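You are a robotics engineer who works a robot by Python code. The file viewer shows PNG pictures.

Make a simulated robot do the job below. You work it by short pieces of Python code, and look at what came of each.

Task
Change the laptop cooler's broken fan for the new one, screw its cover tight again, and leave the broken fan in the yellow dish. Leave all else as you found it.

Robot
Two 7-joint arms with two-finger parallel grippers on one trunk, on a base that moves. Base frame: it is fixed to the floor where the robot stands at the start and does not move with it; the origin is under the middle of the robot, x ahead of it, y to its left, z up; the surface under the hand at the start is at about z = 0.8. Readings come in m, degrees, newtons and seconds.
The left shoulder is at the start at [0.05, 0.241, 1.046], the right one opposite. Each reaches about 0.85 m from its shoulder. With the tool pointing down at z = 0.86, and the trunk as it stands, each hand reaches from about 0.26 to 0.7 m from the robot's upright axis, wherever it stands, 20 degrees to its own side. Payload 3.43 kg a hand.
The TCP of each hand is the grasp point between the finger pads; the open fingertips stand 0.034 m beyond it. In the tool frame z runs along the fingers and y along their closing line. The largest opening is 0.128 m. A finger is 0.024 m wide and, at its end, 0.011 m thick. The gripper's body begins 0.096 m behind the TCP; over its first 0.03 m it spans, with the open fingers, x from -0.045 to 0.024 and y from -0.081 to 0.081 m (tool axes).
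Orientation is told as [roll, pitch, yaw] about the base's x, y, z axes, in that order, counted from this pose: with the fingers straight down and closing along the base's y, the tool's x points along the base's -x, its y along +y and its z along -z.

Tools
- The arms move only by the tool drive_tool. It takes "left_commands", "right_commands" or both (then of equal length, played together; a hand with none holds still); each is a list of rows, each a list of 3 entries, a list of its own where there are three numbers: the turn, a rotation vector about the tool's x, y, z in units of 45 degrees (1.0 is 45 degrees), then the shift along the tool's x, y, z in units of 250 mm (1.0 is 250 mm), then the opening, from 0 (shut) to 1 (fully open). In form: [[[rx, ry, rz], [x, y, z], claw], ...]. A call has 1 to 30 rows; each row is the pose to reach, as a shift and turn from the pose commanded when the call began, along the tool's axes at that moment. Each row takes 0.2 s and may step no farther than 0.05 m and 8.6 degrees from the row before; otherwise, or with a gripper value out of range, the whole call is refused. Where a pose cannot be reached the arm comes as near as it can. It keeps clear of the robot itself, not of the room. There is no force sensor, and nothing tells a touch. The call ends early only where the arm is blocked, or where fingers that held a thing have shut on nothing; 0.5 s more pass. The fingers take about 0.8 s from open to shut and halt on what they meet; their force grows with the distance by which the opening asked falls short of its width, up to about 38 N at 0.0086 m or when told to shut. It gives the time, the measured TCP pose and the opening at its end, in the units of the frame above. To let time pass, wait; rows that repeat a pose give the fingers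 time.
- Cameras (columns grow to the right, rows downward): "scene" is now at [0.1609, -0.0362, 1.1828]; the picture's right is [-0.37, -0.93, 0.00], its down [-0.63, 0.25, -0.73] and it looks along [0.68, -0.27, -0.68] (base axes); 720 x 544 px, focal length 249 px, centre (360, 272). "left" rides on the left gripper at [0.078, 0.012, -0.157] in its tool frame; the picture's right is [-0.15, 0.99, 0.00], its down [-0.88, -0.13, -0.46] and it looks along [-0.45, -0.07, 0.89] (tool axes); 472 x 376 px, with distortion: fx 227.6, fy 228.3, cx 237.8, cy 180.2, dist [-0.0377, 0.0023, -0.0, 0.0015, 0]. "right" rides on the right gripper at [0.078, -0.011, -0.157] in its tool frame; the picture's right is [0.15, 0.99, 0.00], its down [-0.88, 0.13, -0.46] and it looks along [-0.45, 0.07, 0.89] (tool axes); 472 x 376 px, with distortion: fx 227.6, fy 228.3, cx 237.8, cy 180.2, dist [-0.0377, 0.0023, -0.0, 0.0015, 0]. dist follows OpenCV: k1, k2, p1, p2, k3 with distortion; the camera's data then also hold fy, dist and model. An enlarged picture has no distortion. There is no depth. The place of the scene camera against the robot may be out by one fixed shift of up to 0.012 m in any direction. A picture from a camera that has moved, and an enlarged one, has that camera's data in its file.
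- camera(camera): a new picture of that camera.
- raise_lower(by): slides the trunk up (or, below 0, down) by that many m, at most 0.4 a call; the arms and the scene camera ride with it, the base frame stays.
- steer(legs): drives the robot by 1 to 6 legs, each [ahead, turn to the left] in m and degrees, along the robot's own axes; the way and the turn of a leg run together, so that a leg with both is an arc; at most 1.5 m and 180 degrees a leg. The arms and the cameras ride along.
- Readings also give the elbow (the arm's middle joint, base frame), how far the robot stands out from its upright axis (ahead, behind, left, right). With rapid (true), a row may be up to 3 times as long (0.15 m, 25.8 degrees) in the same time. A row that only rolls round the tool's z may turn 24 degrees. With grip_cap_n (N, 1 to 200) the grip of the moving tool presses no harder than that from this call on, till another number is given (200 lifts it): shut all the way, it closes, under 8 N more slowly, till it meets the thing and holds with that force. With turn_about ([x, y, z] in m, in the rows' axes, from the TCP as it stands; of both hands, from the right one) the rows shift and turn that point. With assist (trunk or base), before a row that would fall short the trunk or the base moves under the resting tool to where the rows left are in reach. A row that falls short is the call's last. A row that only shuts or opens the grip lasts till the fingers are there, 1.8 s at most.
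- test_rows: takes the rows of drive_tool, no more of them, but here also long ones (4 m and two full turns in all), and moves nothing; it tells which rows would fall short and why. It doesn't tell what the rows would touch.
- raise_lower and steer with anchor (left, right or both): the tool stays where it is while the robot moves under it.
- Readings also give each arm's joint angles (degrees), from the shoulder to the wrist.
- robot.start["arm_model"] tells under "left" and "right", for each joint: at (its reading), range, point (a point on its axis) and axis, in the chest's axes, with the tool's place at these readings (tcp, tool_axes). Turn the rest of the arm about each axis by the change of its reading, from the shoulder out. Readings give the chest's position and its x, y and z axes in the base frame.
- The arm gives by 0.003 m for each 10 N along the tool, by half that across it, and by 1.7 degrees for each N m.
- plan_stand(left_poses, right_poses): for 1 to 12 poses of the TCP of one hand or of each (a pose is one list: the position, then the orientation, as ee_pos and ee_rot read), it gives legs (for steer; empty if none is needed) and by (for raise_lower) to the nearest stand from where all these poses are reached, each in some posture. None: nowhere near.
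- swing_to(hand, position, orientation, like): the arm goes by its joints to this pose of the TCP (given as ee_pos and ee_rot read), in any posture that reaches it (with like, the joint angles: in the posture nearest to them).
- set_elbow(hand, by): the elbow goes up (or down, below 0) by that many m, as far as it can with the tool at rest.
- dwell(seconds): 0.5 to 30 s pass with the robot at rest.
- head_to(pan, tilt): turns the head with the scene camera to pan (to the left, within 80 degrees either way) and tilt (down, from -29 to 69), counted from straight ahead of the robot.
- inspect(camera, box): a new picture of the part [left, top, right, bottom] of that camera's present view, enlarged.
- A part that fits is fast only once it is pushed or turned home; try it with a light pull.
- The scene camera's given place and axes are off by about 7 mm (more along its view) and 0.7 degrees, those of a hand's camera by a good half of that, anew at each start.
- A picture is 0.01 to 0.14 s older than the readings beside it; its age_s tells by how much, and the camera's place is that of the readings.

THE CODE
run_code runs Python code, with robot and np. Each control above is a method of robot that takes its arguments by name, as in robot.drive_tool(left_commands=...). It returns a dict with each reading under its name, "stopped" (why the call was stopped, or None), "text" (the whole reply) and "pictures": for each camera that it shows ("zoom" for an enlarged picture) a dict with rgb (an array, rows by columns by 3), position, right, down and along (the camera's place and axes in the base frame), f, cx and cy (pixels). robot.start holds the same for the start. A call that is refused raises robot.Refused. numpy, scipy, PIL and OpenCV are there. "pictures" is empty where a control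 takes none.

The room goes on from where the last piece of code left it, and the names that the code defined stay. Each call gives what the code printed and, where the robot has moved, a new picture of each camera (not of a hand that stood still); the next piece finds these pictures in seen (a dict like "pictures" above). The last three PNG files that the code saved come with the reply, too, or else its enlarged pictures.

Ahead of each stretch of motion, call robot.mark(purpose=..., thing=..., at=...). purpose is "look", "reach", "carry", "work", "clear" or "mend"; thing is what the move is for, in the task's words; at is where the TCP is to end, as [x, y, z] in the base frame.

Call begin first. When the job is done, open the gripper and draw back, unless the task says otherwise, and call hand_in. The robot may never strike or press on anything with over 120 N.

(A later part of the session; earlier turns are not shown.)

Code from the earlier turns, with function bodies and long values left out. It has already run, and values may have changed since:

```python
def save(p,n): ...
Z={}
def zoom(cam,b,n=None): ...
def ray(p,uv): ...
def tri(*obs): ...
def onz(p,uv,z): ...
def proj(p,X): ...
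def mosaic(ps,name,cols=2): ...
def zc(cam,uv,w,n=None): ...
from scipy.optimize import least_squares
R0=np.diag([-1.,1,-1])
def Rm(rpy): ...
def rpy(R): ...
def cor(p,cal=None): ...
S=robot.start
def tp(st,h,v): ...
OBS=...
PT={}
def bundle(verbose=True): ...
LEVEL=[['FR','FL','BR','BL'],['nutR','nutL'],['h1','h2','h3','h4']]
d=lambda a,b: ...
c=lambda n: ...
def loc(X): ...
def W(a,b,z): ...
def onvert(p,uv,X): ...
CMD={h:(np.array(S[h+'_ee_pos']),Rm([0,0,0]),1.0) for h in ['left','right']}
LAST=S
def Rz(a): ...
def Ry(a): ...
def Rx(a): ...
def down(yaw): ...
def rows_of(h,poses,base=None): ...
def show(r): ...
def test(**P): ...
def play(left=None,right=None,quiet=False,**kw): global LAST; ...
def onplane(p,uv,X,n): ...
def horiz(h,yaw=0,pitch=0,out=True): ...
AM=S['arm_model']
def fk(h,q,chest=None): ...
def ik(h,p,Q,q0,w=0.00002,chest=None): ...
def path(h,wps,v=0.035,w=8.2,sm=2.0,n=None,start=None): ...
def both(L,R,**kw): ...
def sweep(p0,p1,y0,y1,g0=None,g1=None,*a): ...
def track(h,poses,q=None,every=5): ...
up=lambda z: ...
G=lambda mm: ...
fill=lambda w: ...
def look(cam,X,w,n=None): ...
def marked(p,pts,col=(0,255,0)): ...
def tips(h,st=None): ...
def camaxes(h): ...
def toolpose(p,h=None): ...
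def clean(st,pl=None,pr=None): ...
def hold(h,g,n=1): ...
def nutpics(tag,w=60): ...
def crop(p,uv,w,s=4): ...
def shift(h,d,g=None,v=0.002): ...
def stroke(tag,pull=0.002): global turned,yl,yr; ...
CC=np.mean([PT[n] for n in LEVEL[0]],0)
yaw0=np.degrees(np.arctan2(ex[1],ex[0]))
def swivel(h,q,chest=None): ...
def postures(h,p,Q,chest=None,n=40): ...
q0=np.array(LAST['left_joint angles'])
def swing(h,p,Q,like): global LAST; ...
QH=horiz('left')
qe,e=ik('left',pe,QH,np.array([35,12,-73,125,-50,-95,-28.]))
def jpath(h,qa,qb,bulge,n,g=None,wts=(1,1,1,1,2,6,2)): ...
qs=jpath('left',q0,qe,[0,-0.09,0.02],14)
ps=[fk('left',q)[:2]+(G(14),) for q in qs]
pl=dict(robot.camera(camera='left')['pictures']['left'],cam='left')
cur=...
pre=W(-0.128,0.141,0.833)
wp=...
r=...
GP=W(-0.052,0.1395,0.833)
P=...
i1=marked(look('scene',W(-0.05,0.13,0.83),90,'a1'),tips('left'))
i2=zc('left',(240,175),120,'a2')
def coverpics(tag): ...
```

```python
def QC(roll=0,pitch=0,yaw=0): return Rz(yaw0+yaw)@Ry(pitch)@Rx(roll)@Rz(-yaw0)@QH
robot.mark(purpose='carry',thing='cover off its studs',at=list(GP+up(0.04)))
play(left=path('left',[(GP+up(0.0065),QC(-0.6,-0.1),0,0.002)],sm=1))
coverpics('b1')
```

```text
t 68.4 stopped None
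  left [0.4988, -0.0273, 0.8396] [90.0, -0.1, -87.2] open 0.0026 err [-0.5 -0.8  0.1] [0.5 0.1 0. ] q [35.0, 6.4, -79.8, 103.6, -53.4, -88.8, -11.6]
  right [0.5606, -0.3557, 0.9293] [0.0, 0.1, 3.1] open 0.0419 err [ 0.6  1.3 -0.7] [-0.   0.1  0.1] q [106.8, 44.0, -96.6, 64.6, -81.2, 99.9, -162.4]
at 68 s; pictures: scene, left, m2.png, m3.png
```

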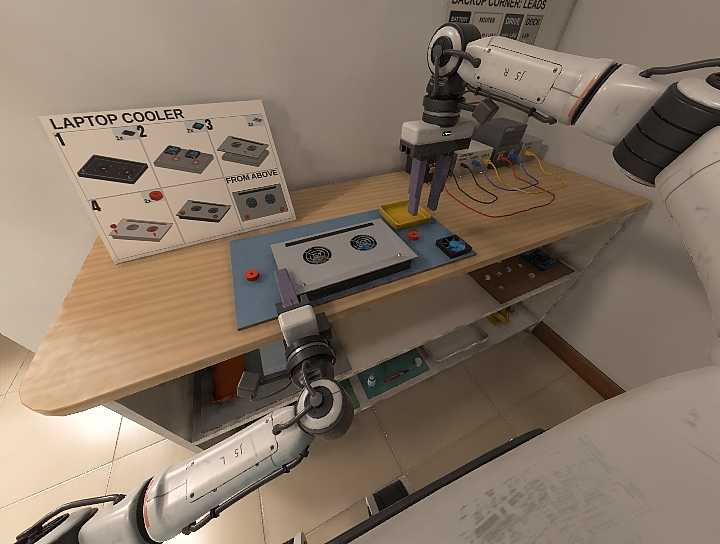

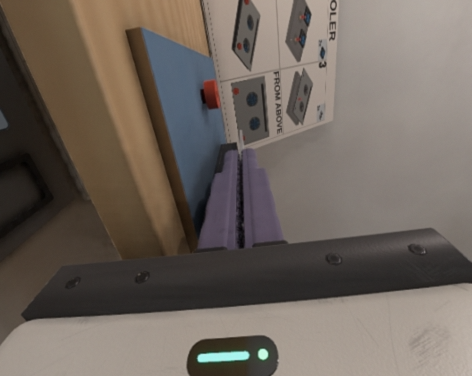

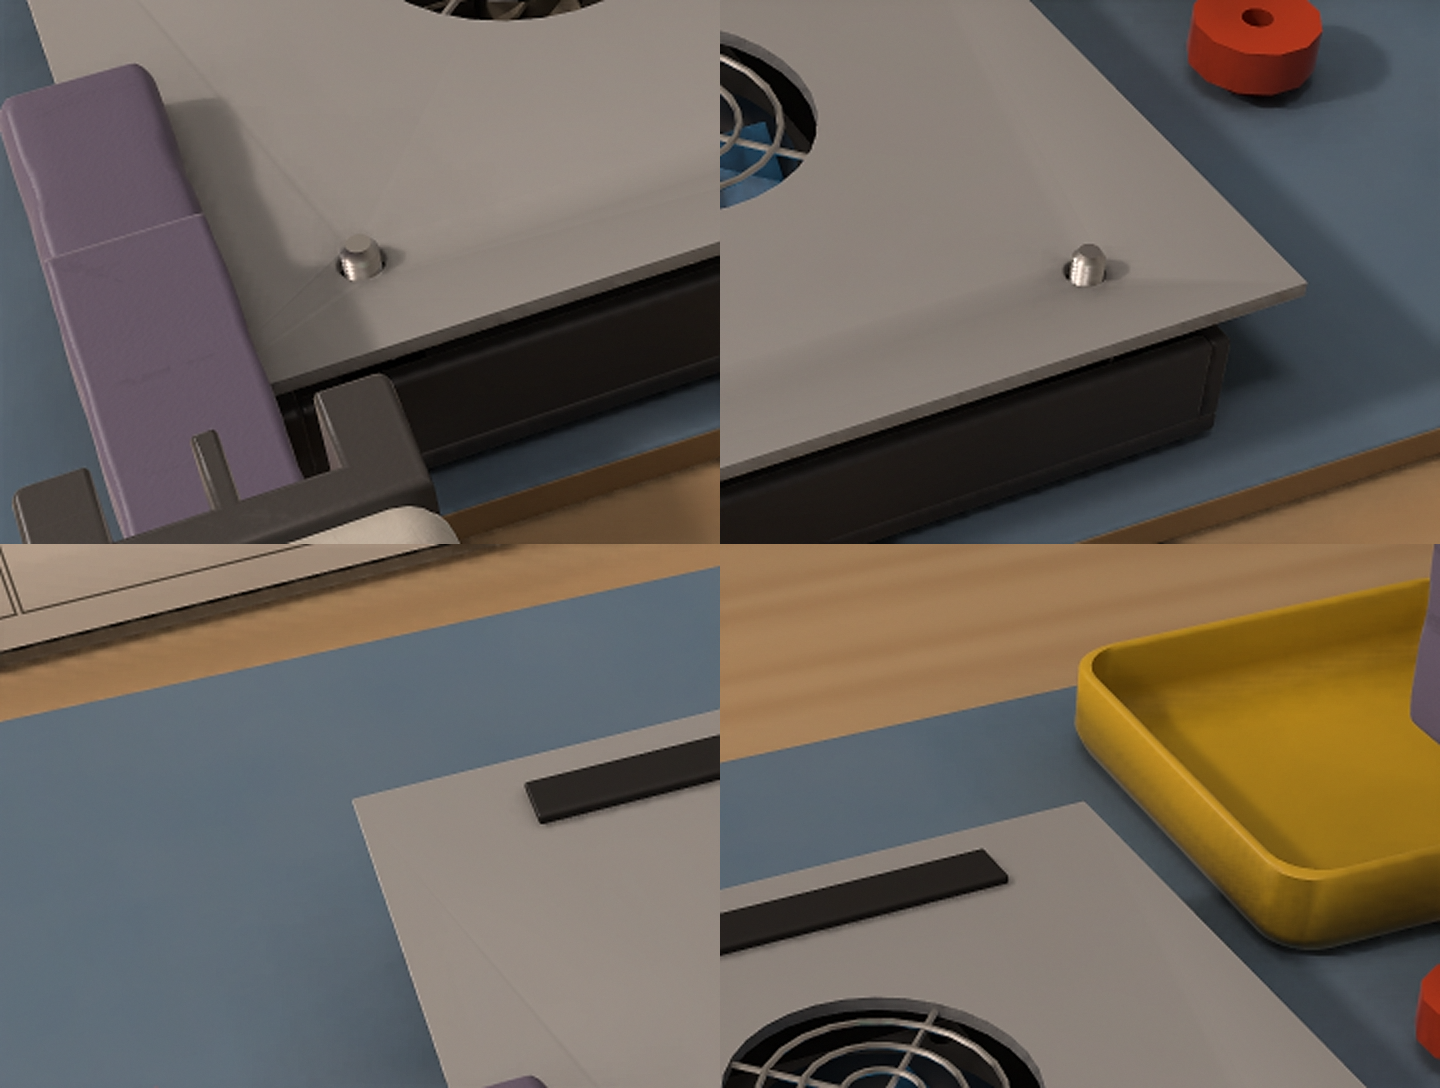

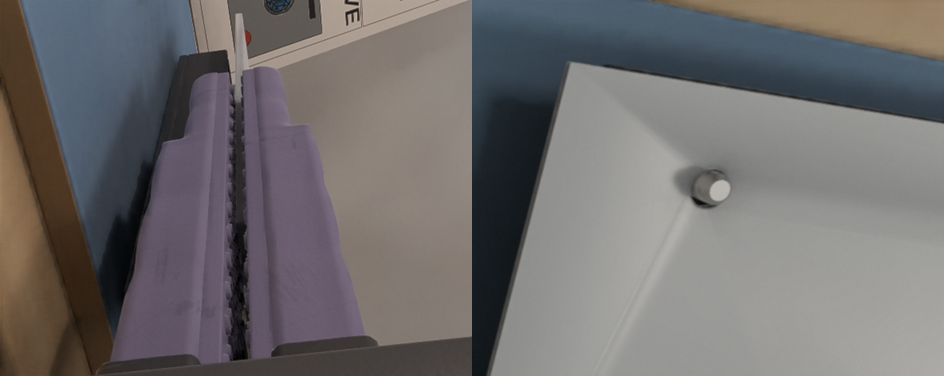

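```python
l0=cor(dict(S['pictures']['left'],cam='left'))
print('table edge',[onz(l0,uv,0.8)[:2].round(3) for uv in [(380,89),(405,93),(422,107),(428,128),(425,160),(418,192)]])
QCV=QC(-0.7,-0.1)
FANL=W(0.009,0.055,0.828)
HOLDP=GP+[-0.02,0.33,0.025]
L=path('left',[(GP+up(0.026),QCV,0,0.006),(GP+[0,0.03,0.036],None,0,0.015),(HOLDP,None,0,0.028)],sm=3)
QF=Rz(yaw0)@Ry(-12)@R0
def tcp_for(tip,Q): return np.array(tip)-Q[:,2]*0.034
Rr=path('right',[(tcp_for(FANL+up(0.06),QF),QF,G(80),0.028)],sm=3)
Rr=[CMD['right']]*(len(L)-len(Rr))+Rr
robot.mark(purpose='carry',thing='cover aside',at=list(HOLDP))
r=test(left=L,right=Rr)
if 'every row' in r['text']:
    play(left=L,right=Rr)
    mosaic([look('scene',CC,170,'in0'),look('scene',FANL,70,'in1')],'m1.png')
    mosaic([look('right',FANL,130,'in2'),zc('left',(240,190),160,'b2l')],'m2.png')
```

```text
table edge [array([0.413, 0.292]), array([0.423, 0.33 ]), array([0.447, 0.359]), array([0.481, 0.375]), array([0.536, 0.383]), array([0.597, 0.384])]
every row is in reach
t 73.0 stopped None
  left [0.4791, 0.3035, 0.8589] [90.2, -0.9, -87.0] open 0.0026 err [-0.2 -0.   0.9] [-0.2 -0.1  0.2] q [25.1, 74.5, -67.5, 134.5, -48.2, -67.0, 19.2]
  right [0.5569, -0.1067, 0.9226] [0.2, -11.9, 2.5] open 0.0798 err [-0.4  1.5  1.3] [ 0.2  0.1 -0.2] q [106.1, 24.3, -94.4, 81.3, -85.4, 87.4, -125.8]
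at 73 s; pictures: scene, right, left, m1.png, m2.png
```

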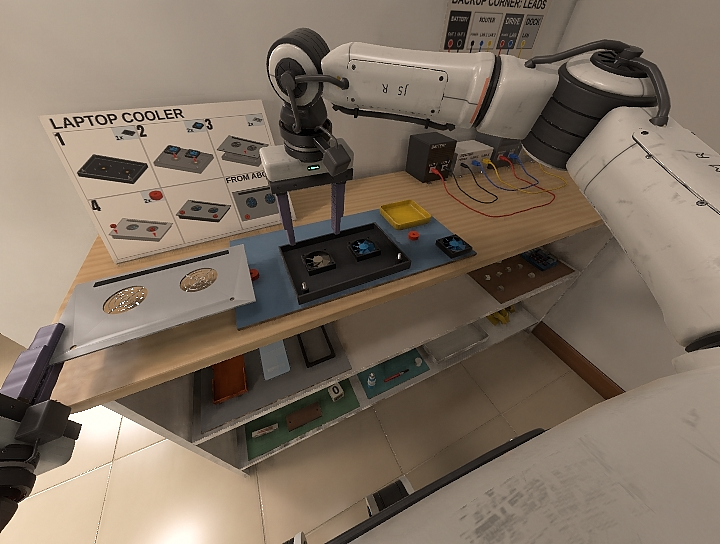

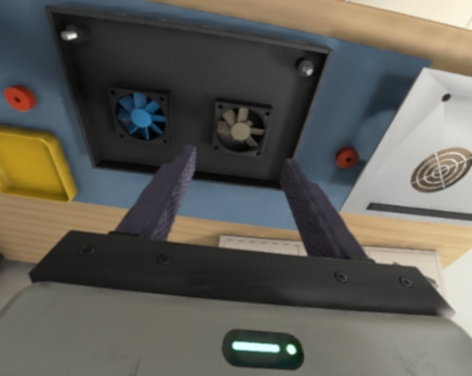

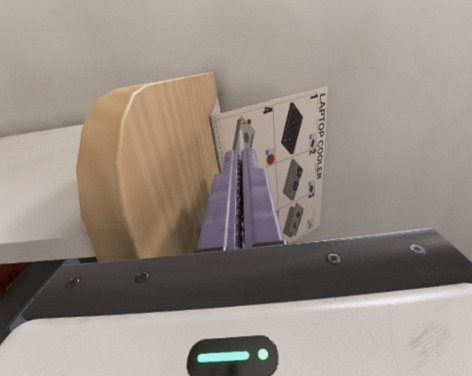

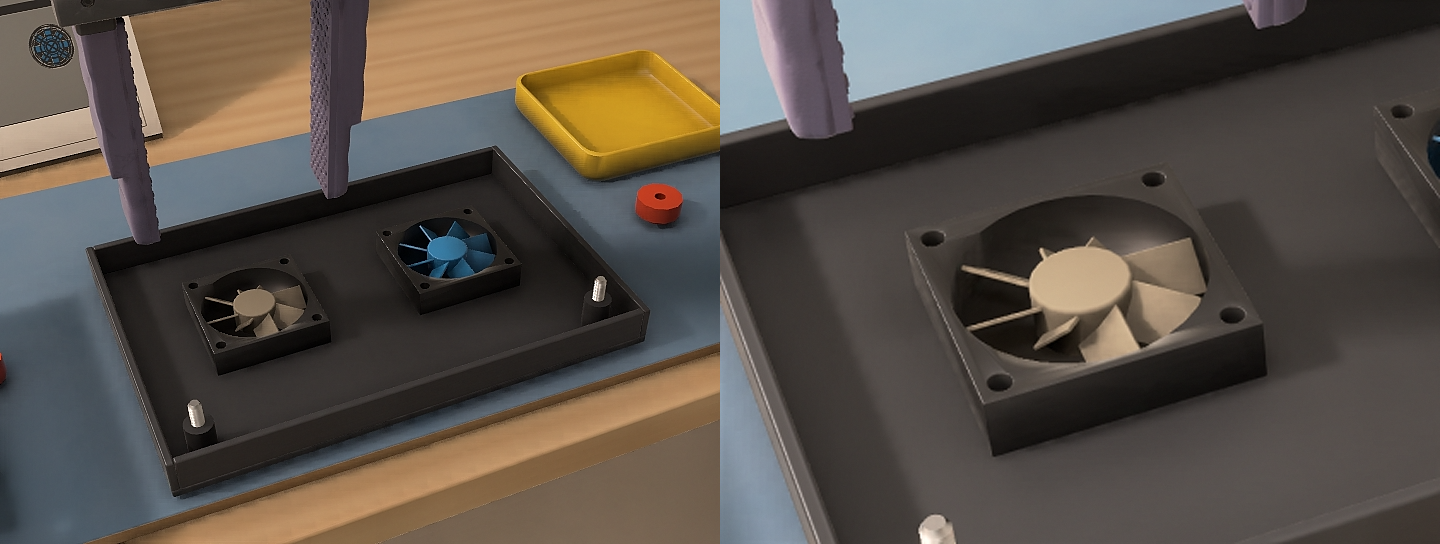

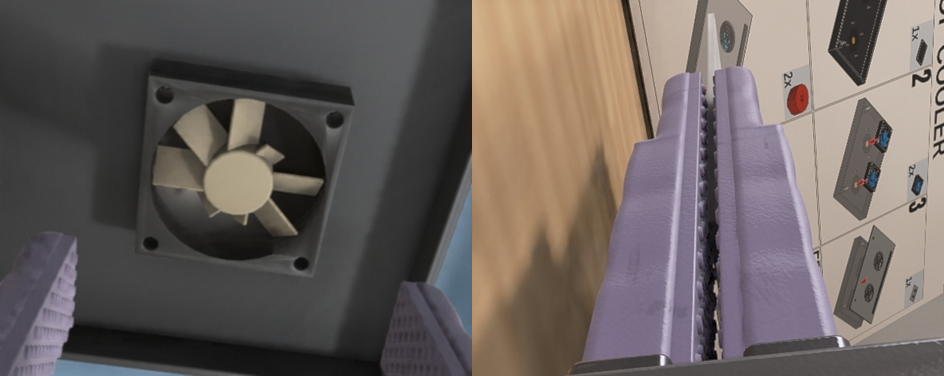

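```python
OBS.update({'f1':[('in1',(999-720,381.5)),('in2',(334.5,119.5))],'f2':[('in1',(1232-720,315)),('in2',(164,94.5))],'f3':[('in1',(1154-720,179)),('in2',(151,243.5))],'f4':[('in1',(932.5-720,238.5)),('in2',(301,263.5))],
 'pnR':[('pR',(1088.5-720,248)),('k5',(710.5-472,562-376))],'pnL':[('pL',(355.5,227)),('k6',(1047.5-944,567-376))],
 'sR':[('stR',(1091-720,241.5)),('k1',(252,190))]})
for n,uv in dict(hub=(238,558),h1=(368.5,446),h2=(117.5,402),h3=(116.5,662),h4=(345.5,700)).items(): OBS[n].append(('k4',(uv[0],uv[1]-376)))
LEVEL+=[['f1','f2','f3','f4'],['pnL','pnR']]
bundle(False)
FO_=np.mean([PT[n] for n in ['f1','f2','f3','f4']],0);print('old fan',FO_,loc(FO_))
def sqyaw(P):
    a=P[0]-P[1]+P[3]-P[2];b=P[3]-P[0]+P[2]-P[1]
    return (np.degrees(np.arctan2(a[1],a[0]))-90+np.degrees(np.arctan2(b[1],b[0])))/2
FN=np.mean([PT[n] for n in ['h1','h2','h3','h4']],0)
print(sqyaw([PT[n] for n in ['f1','f2','f3','f4']]),'new',FN,sqyaw([PT[n] for n in ['h1','h2','h3','h4']]))
X=onz(c('in1'),(982-720,404),FO_[2]);print('floor',onvert(c('in1'),(994-720,457),X))
zoom('scene',[60,118,220,200],'card4')
mosaic([look('right',W(0.009,-0.055,0.828),100,'in3'),zc('right',(435,100),74,'cv1'),zc('right',(350,205),74,'cv2'),look('right',PT['nutL']-up(0.006),74,'in4')],'m1.png')
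mosaic([zc('scene',(245,295),60,'cv3'),zc('scene',(235,252),60,'cv4')],'m2.png')
```

```text
scene [ 3.3405  9.2045 -7.7507] [-0.7725  0.6357 -0.0069]
left [-2.8104 -0.0537  3.0972] [ 0.2137 -0.1649 -0.3582]
right [-3.2012 -1.6207 -1.4334] [0.2775 0.4356 0.3051]
fw [ 0.0009  0.0008 -0.0005] cost 20.068923671164104
FR [ 0.4801 -0.3075  0.8338]
FL [ 0.4663 -0.0276  0.8339]
BR [ 0.6484 -0.2985  0.8339]
BL [ 0.6358 -0.0195  0.8339]
nutR [ 0.4972 -0.2715  0.8491]
nutL [ 0.4865 -0.0618  0.8491]
hub [ 0.505  -0.4263  0.8218]
h1 [ 0.4791 -0.4026  0.8224]
h2 [ 0.4812 -0.4524  0.8224]
h3 [ 0.5309 -0.4502  0.8224]
h4 [ 0.5289 -0.4003  0.8224]
f1 [ 0.536  -0.0839  0.8292]
f2 [ 0.5383 -0.1337  0.8292]
f3 [ 0.5879 -0.1311  0.8292]
f4 [ 0.5855 -0.0815  0.8292]
pnR [ 0.5738 -0.3562  0.8225]
pnL [0.5756 0.0307 0.8225]
sR [ 0.4963 -0.2712  0.8447]
old fan [ 0.5619 -0.1075  0.8292] [0.0066 0.0555 0.8292]
2.7396116788468206 new [ 0.505  -0.4264  0.8224] 2.4563172123024017
floor [ 0.5308 -0.0796  0.8142]
at 73 s; pictures: card4.png, m1.png, m2.png
```

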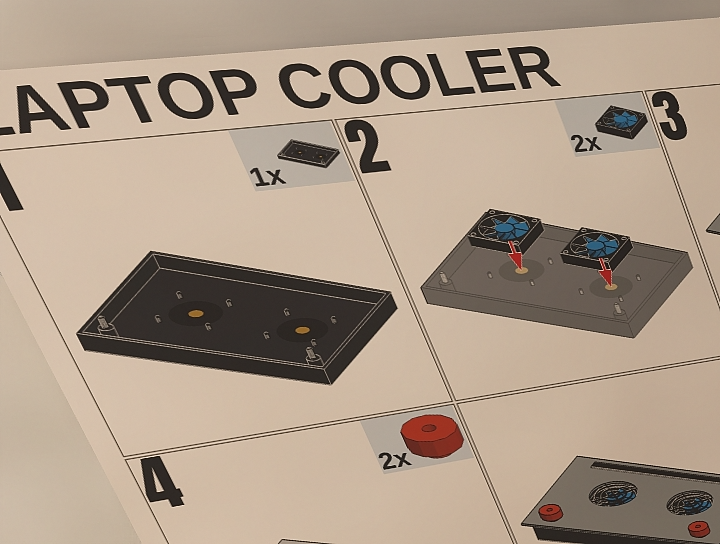

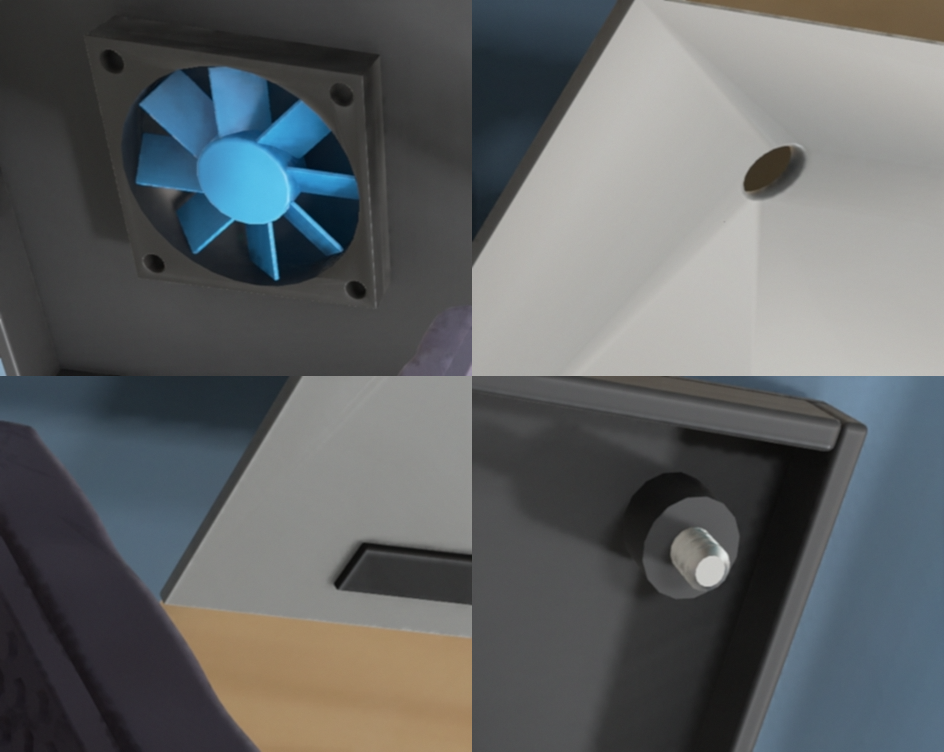

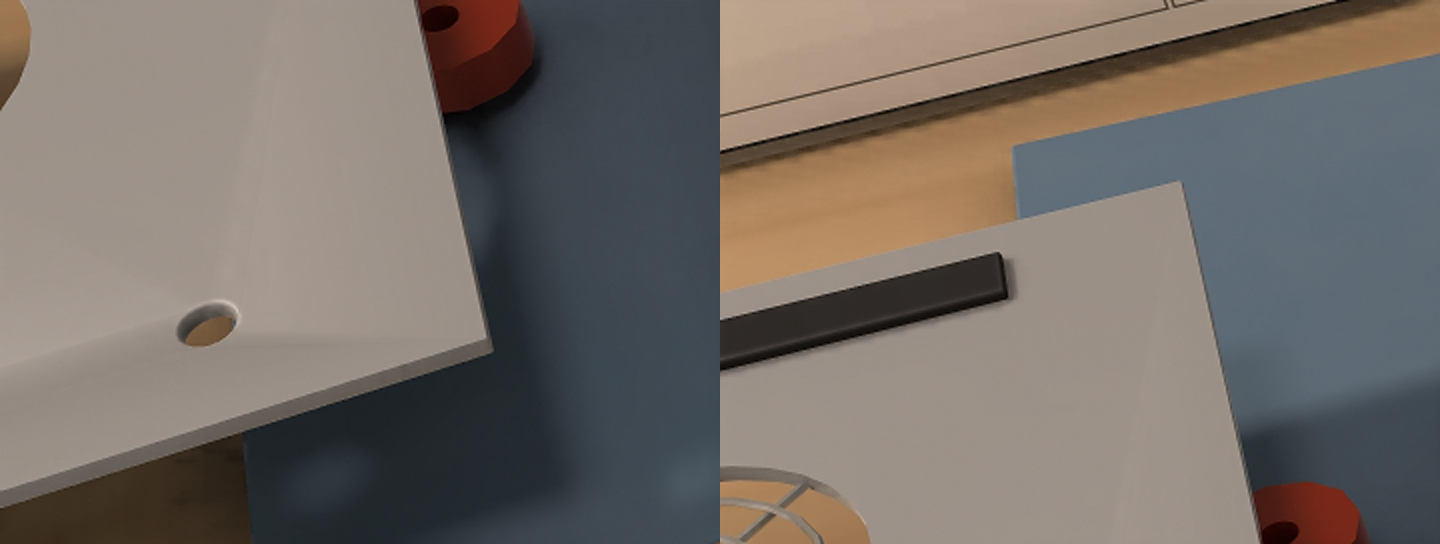

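```python
print('cover far hole',tri((c('cv3'),(208,323)),(c('cv1'),(776-472,172))),'BR',tri((c('cv4'),(1182-720,181)),(c('cv2'),(165,604-376))))
GF=tcp_for([FO_[0]+0.0012,FO_[1]-0.0008,0.8188],QF)
robot.mark(purpose='reach',thing='broken fan',at=list(GF))
play(right=path('right',[(GF+up(0.02),QF,G(78),0.022),(GF,QF,G(78),0.01)]))
i1=look('right',FO_,130,'of0');i2=look('scene',FO_,90,'of1')
mosaic([i2,i1],'m1.png')
```

```text
cover far hole (array([0.4772, 0.0583, 0.8618]), array([0.0001, 0.0001])) BR (array([0.6282, 0.0316, 0.8618]), array([0.0001, 0.0001]))
t 74.7 stopped None
  left [0.4792, 0.3035, 0.8591] [90.2, -0.9, -87.0] open 0.0026 err [-0.1 -0.   1.1] [-0.2 -0.1  0.2] q [25.1, 74.5, -67.5, 134.4, -48.3, -67.0, 19.2]
  right [0.5569, -0.1078, 0.8519] [0.0, -11.9, 2.7] open 0.0767 err [ 0.8  0.9 -0.2] [-0.   0.1 -0.1] q [100.7, 25.2, -98.8, 84.6, -89.9, 80.2, -123.2]
at 75 s; pictures: scene, right, m1.png
```

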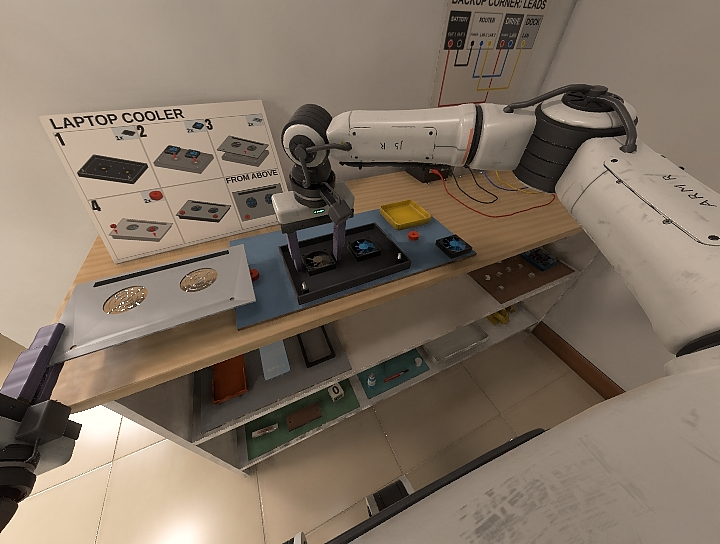

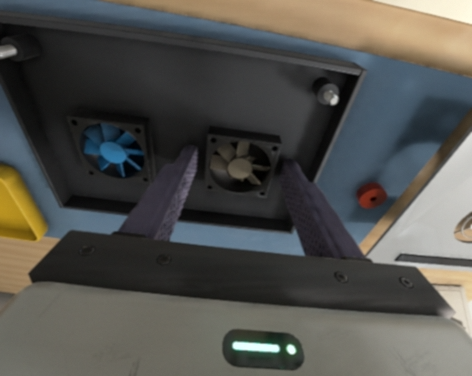

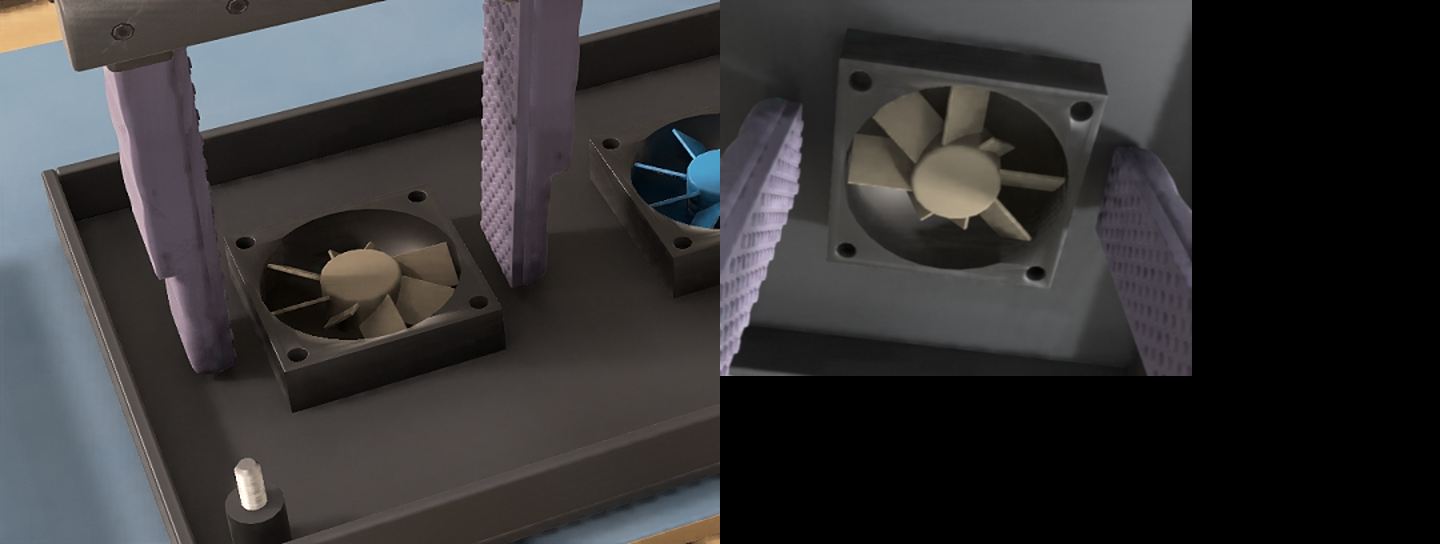

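```python
robot.mark(purpose='work',thing='pull the broken fan off its pins',at=list(GF+up(0.005)))
play(right=hold('right',0))
SEAT=dict(LAST);i0=zc('right',(240,165),130,'seat_r');i1=look('scene',FO_+[-0.02,0,0],110,'seat_s')
play(right=path('right',[(GF+up(0.006),QF,0,0.002)],sm=1))
mosaic([i1,look('scene',FO_+[-0.02,0,0],110,'pull_s'),i0,zc('right',(240,165),130,'pull_r')],'m1.png')
```

```text
t 76.0 stopped None
  left [0.4792, 0.3034, 0.8591] [90.2, -0.9, -87.0] open 0.0026 err [-0.1 -0.1  1.1] [-0.2 -0.1  0.2] q [25.1, 74.5, -67.5, 134.4, -48.3, -67.0, 19.2]
  right [0.5565, -0.1076, 0.8517] [0.1, -11.9, 2.6] open 0.0587 err [ 0.4  1.1 -0.4] [ 0.1  0.1 -0.2] q [100.7, 25.3, -98.8, 84.7, -89.9, 80.2, -123.1]
t 77.0 stopped None
  left [0.4792, 0.3034, 0.8591] [90.2, -0.9, -87.0] open 0.0026 err [-0.1 -0.1  1.1] [-0.2 -0.1  0.2] q [25.1, 74.5, -67.5, 134.4, -48.3, -67.0, 19.2]
  right [0.5575, -0.1086, 0.8563] [0.1, -11.9, 2.6] open 0.0587 err [ 1.4  0.1 -1.8] [ 0.1  0.1 -0.2] q [101.2, 25.2, -98.4, 84.5, -89.5, 80.7, -123.3]
at 77 s; pictures: scene, right, m1.png
```

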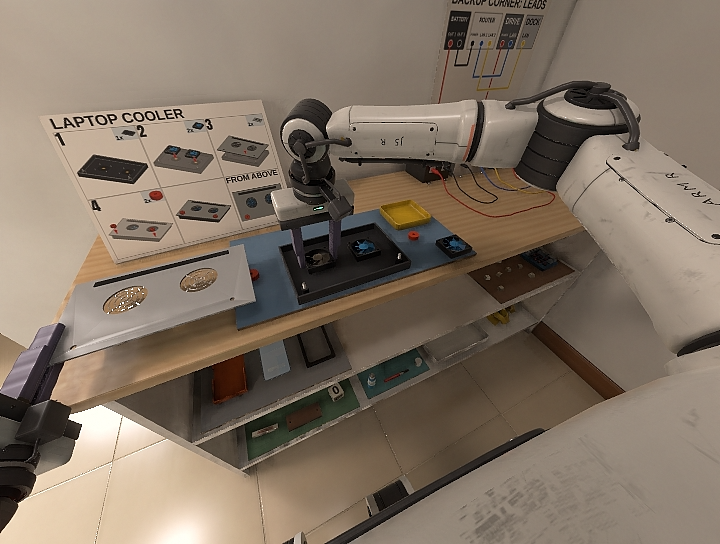

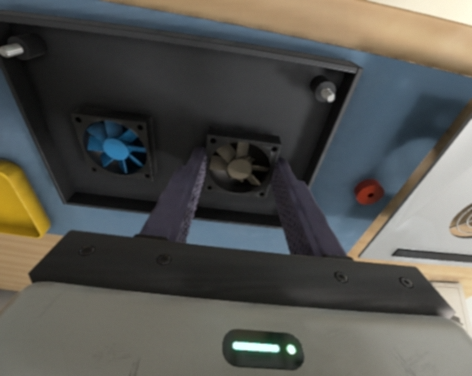

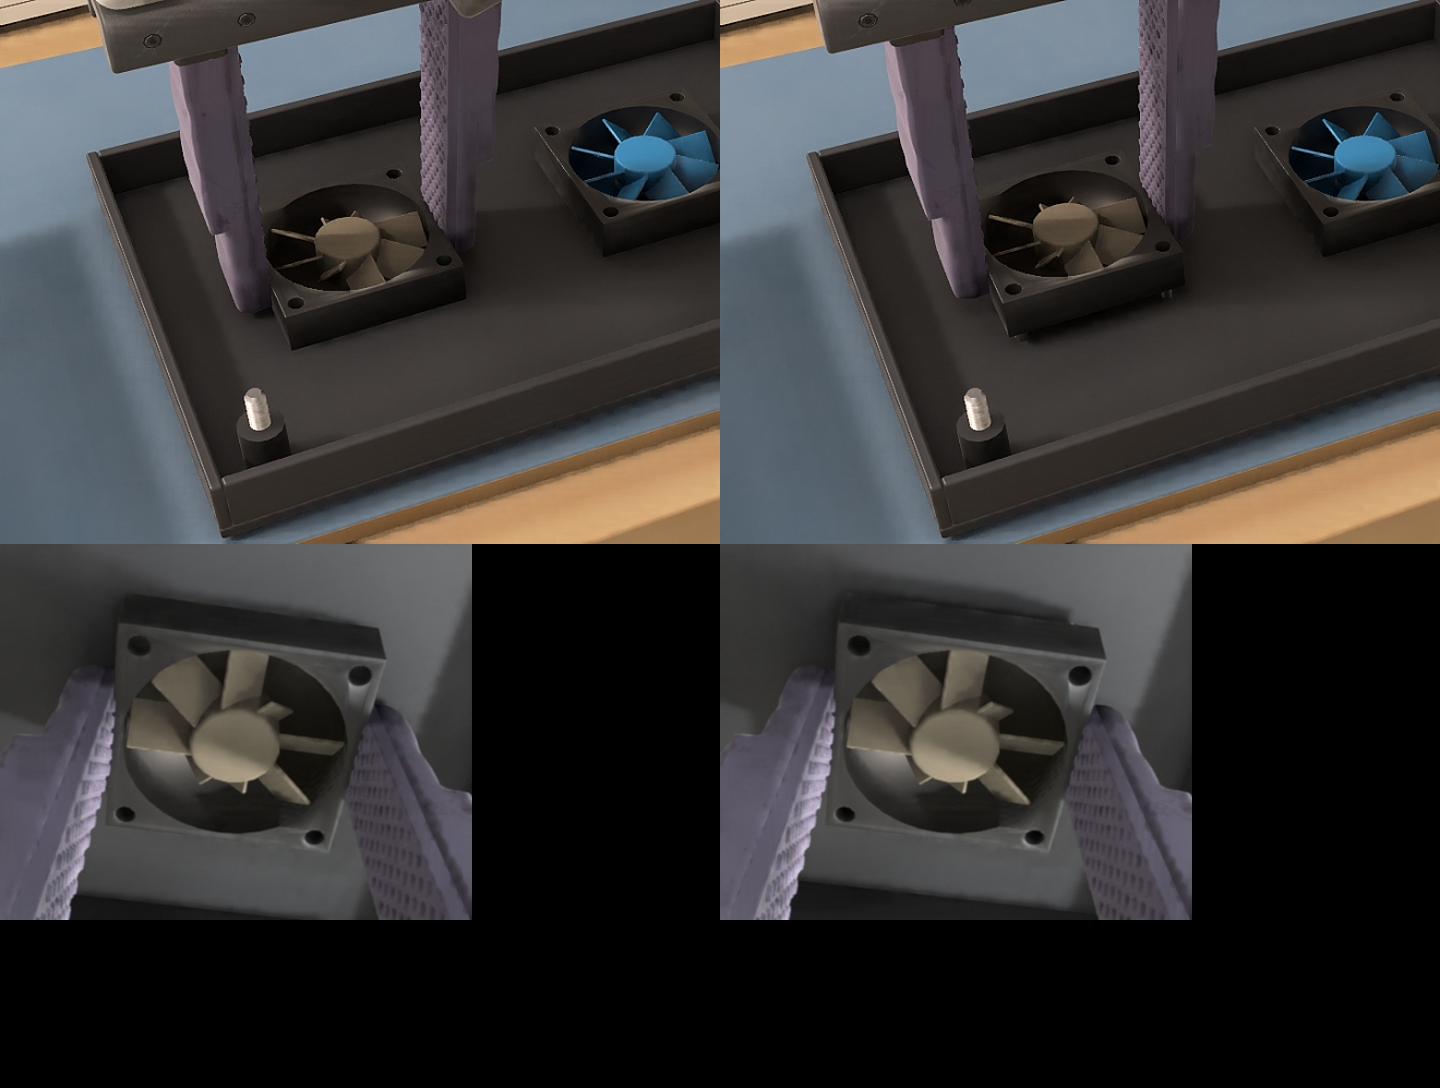

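```python
B=[onz(c('fan'),uv,0.8072) for uv in [(195,270),(345,235),(150,267),(64,178)]];print(np.array(B))
Tp=onplane(c('fan'),(260,222),B[0],np.array([1.,0,0]));print('rim',Tp)
for z in [0.824,0.828]:
    E=np.array([onz(c('fan'),uv,z) for uv in [(260,222),(108,186),(150,106),(310,138)]]);print(z,E,(E[0,0]+E[2,0])/2,(E[1,1]+E[3,1])/2)
DG=GF+np.array([0.668,-0.384,0.8095])-np.r_[FO_[:2],0.814]
QD=Rz(-1.5)@QF
wp=[(GF+up(0.016),QF,0,0.005),(GF+up(0.045),QF,0,0.015),(DG+up(0.05),QD,0,0.035),(DG+up(0.012),QD,0,0.02),(DG,QD,0,0.006)]
test(right=[w[:3] for w in wp]);
```

```text
[[ 0.6214 -0.3529  0.8072]
 [ 0.6211 -0.431   0.8072]
 [ 0.6308 -0.3353  0.8072]
 [ 0.7135 -0.3326  0.8072]]
rim [ 0.6214 -0.383   0.825 ]
0.824 [[ 0.6226 -0.3839  0.824 ]
 [ 0.6745 -0.3349  0.824 ]
 [ 0.7343 -0.3884  0.824 ]
 [ 0.6783 -0.445   0.824 ]] 0.6784748929224371 -0.38998797408701635
0.828 [[ 0.6173 -0.38    0.828 ]
 [ 0.6686 -0.3316  0.828 ]
 [ 0.7278 -0.3844  0.828 ]
 [ 0.6724 -0.4405  0.828 ]] 0.6725427914257234 -0.38601275919965417
right hand would fall short: row 3, 4, 5 (row 3: joint 7 at its end (1 is at the shoulder); short by 0.01 m and 0.0 degrees; another posture of the arm reaches the last pose; with assist the robot looks for a place from which the rows are in reach)
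at 77 s; pictures: scene
```

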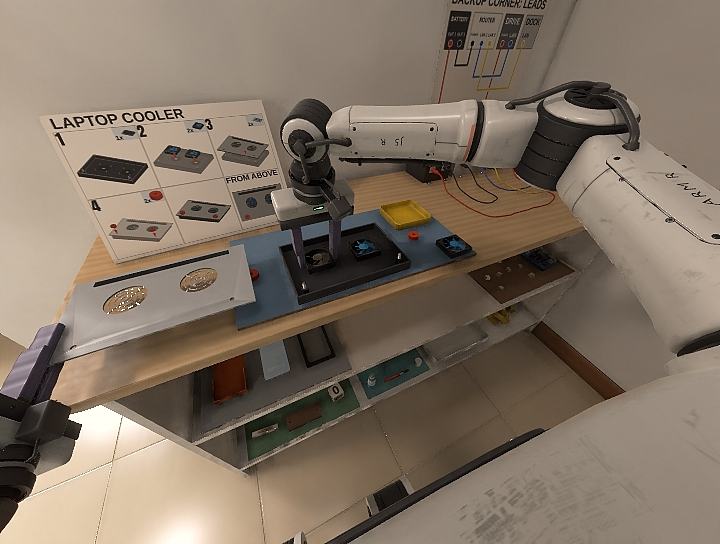

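```python
FB=np.r_[FO_[:2],0.814]
for a in [-10,-14,-18]:
    QD=Rz(a)@QF;DG=np.array([0.668,-0.3895,0.809])+Rz(a)@(GF-FB)
    wp=[(GF+up(0.016),QF,0,0.005),(GF+up(0.045),QF,0,0.015),(DG+[-0.006,0,0.048],QD,0,0.035),(DG+up(0.012),QD,0,0.02),(DG,QD,0,0.006)]
    if 'every row' in test(right=[w[:3] for w in wp])['text']:
        robot.mark(purpose='carry',thing='broken fan to the yellow dish',at=list(DG))
        play(right=path('right',wp,sm=2.5))
        mosaic([look('scene',[0.67,-0.389,0.82],70,'d0'),look('scene',FB,70,'pins0'),zc('right',(240,165),180,'d1')],'m1.png')
        break
```

```text
every row is in reach
t 80.9 stopped None
  left [0.4789, 0.3036, 0.8593] [90.1, -0.7, -87.0] open 0.0026 err [-0.4  0.1  1.3] [-0.   0.   0.2] q [25.1, 74.5, -67.6, 134.4, -48.3, -67.0, 19.2]
  right [0.6615, -0.3911, 0.8506] [0.2, -12.2, -7.1] open 0.0587 err [-0.5 -1.5  3.5] [ 0.2 -0.2  0.2] q [96.2, 35.3, -97.3, 43.1, -86.8, 79.4, -165.2]
at 81 s; pictures: scene, right, m1.png
```

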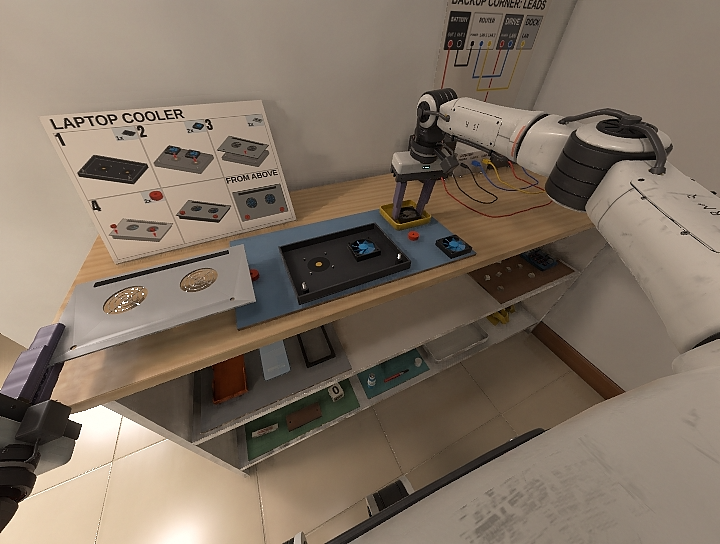

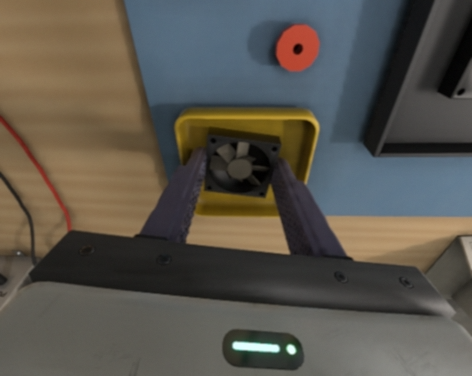

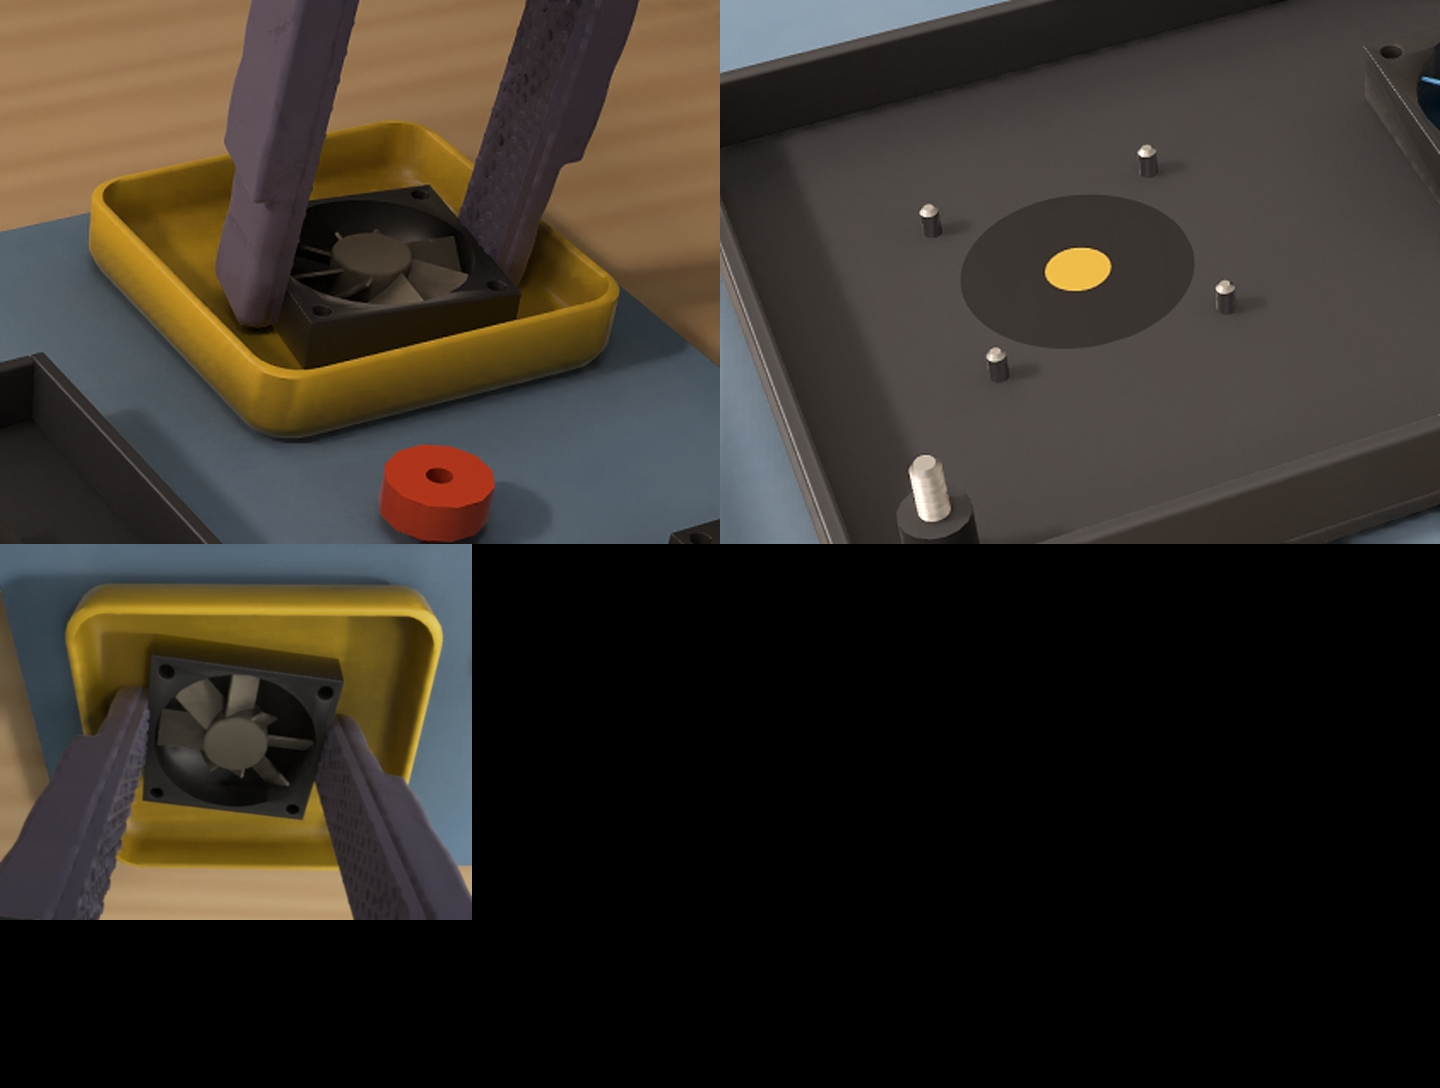

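```python
QN=Rz(-0.3)@QF;GN=GF+(FN-FO_)+[0,0,-0.0003]
s=(DG+up(0.0025),QD,G(69))
wp=[(DG+[-0.004,0,0.04],QD,G(69),0.02),(GN+[0.01,0,0.045],QN,G(80),0.035),(GN+up(0.02),QN,G(80),0.02),(GN,QN,G(80),0.01)]
if 'every row' in test(right=[w[:3] for w in wp])['text']:
    robot.mark(purpose='clear',thing='broken fan',at=list(DG+up(0.04)))
    play(right=[(s[0],QD,0),s],quiet=True)
    robot.mark(purpose='reach',thing='new fan',at=list(GN))
    play(right=path('right',wp))
    mosaic([look('scene',[0.67,-0.389,0.82],70,'d2'),look('scene',FN,70,'nf0'),zc('right',(240,165),130,'nf1'),Z['seat_r']],'m1.png')
```

```text
every row is in reach
t 84.5 stopped None
  left [0.4792, 0.3034, 0.8591] [90.2, -0.7, -87.0] open 0.0026 err [-0.1 -0.1  1.1] [ 0.  -0.1  0.2] q [25.2, 74.6, -67.5, 134.6, -48.1, -67.0, 19.1]
  right [0.4992, -0.4283, 0.8446] [-0.1, -12.0, 2.3] open 0.079 err [ 0.1 -0.8 -0.3] [-0.1 -0.  -0.2] q [102.6, 71.2, -100.2, 94.8, -90.4, 80.2, -158.8]
at 85 s; pictures: scene, right, m1.png
```

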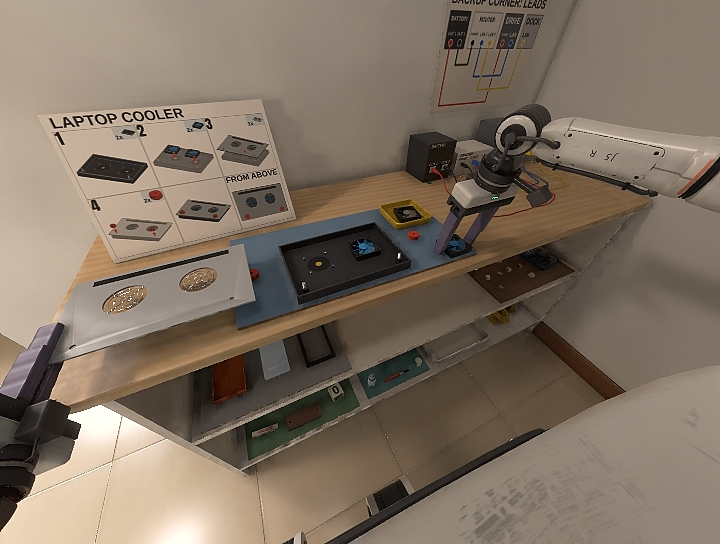

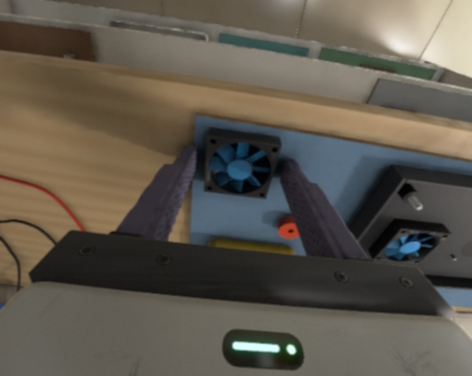

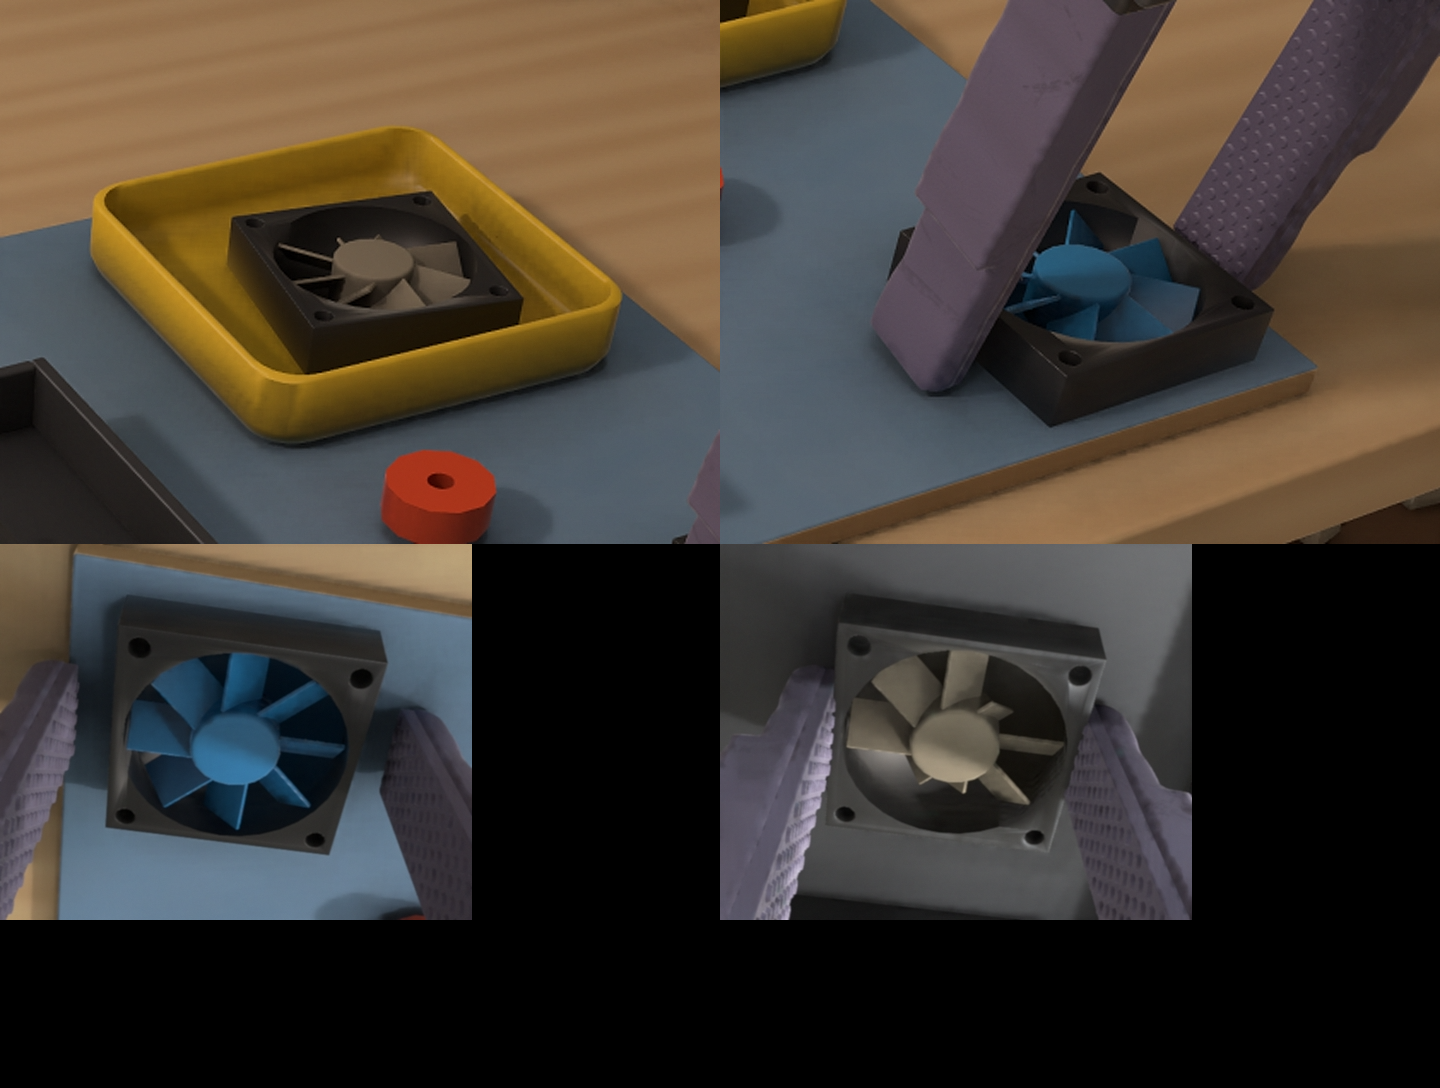

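```python
play(right=hold('right',0))
GS=GF+[-0.0003,0.0003,0]
robot.mark(purpose='carry',thing='new fan onto the pins',at=list(GS))
wp=[(GN+up(0.05),QN,0,0.018),(GS+[0,-0.02,0.046],QF,0,0.035),(GS+up(0.028),QF,0,0.02),(GS+up(0.0105),QF,0,0.008)]
play(right=path('right',wp,sm=2.5))
H=[PT[n] for n in ['f1','f2','f3','f4']]
p=look('scene',FO_,60,'hv_s');q=zc('right',(240,165),130,'hv_r')
mosaic([marked(p,[h+up(0.0105) for h in H]),marked(q,[h+up(0.0105) for h in H])],'m1.png')
mosaic([look('right',PT['nutL']-up(0.006),74,'hv_r2'),look('right',W(0.009,-0.055,0.828),120,'hv_r3')],'m2.png')
```

```text
t 85.7 stopped None
  left [0.4792, 0.3034, 0.8591] [90.2, -0.7, -87.0] open 0.0026 err [-0.1 -0.1  1.1] [ 0.  -0.1  0.2] q [25.2, 74.6, -67.5, 134.6, -48.1, -67.0, 19.1]
  right [0.4994, -0.4283, 0.8444] [-0.1, -12.0, 2.3] open 0.0587 err [ 0.3 -0.8 -0.5] [-0.1 -0.  -0.2] q [102.6, 71.2, -100.1, 94.8, -90.4, 80.2, -158.8]
t 89.6 stopped None
  left [0.4792, 0.3034, 0.8591] [90.2, -0.7, -87.0] open 0.0026 err [-0.1 -0.1  1.1] [ 0.  -0.1  0.2] q [25.1, 74.4, -67.6, 134.4, -48.4, -67.0, 19.3]
  right [0.5556, -0.1075, 0.8633] [0.1, -12.2, 2.7] open 0.0587 err [-0.2  0.9  0.7] [ 0.1 -0.2 -0.1] q [101.4, 25.4, -97.9, 84.8, -89.6, 81.2, -123.3]
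at 90 s; pictures: scene, right, m1.png, m2.png
```

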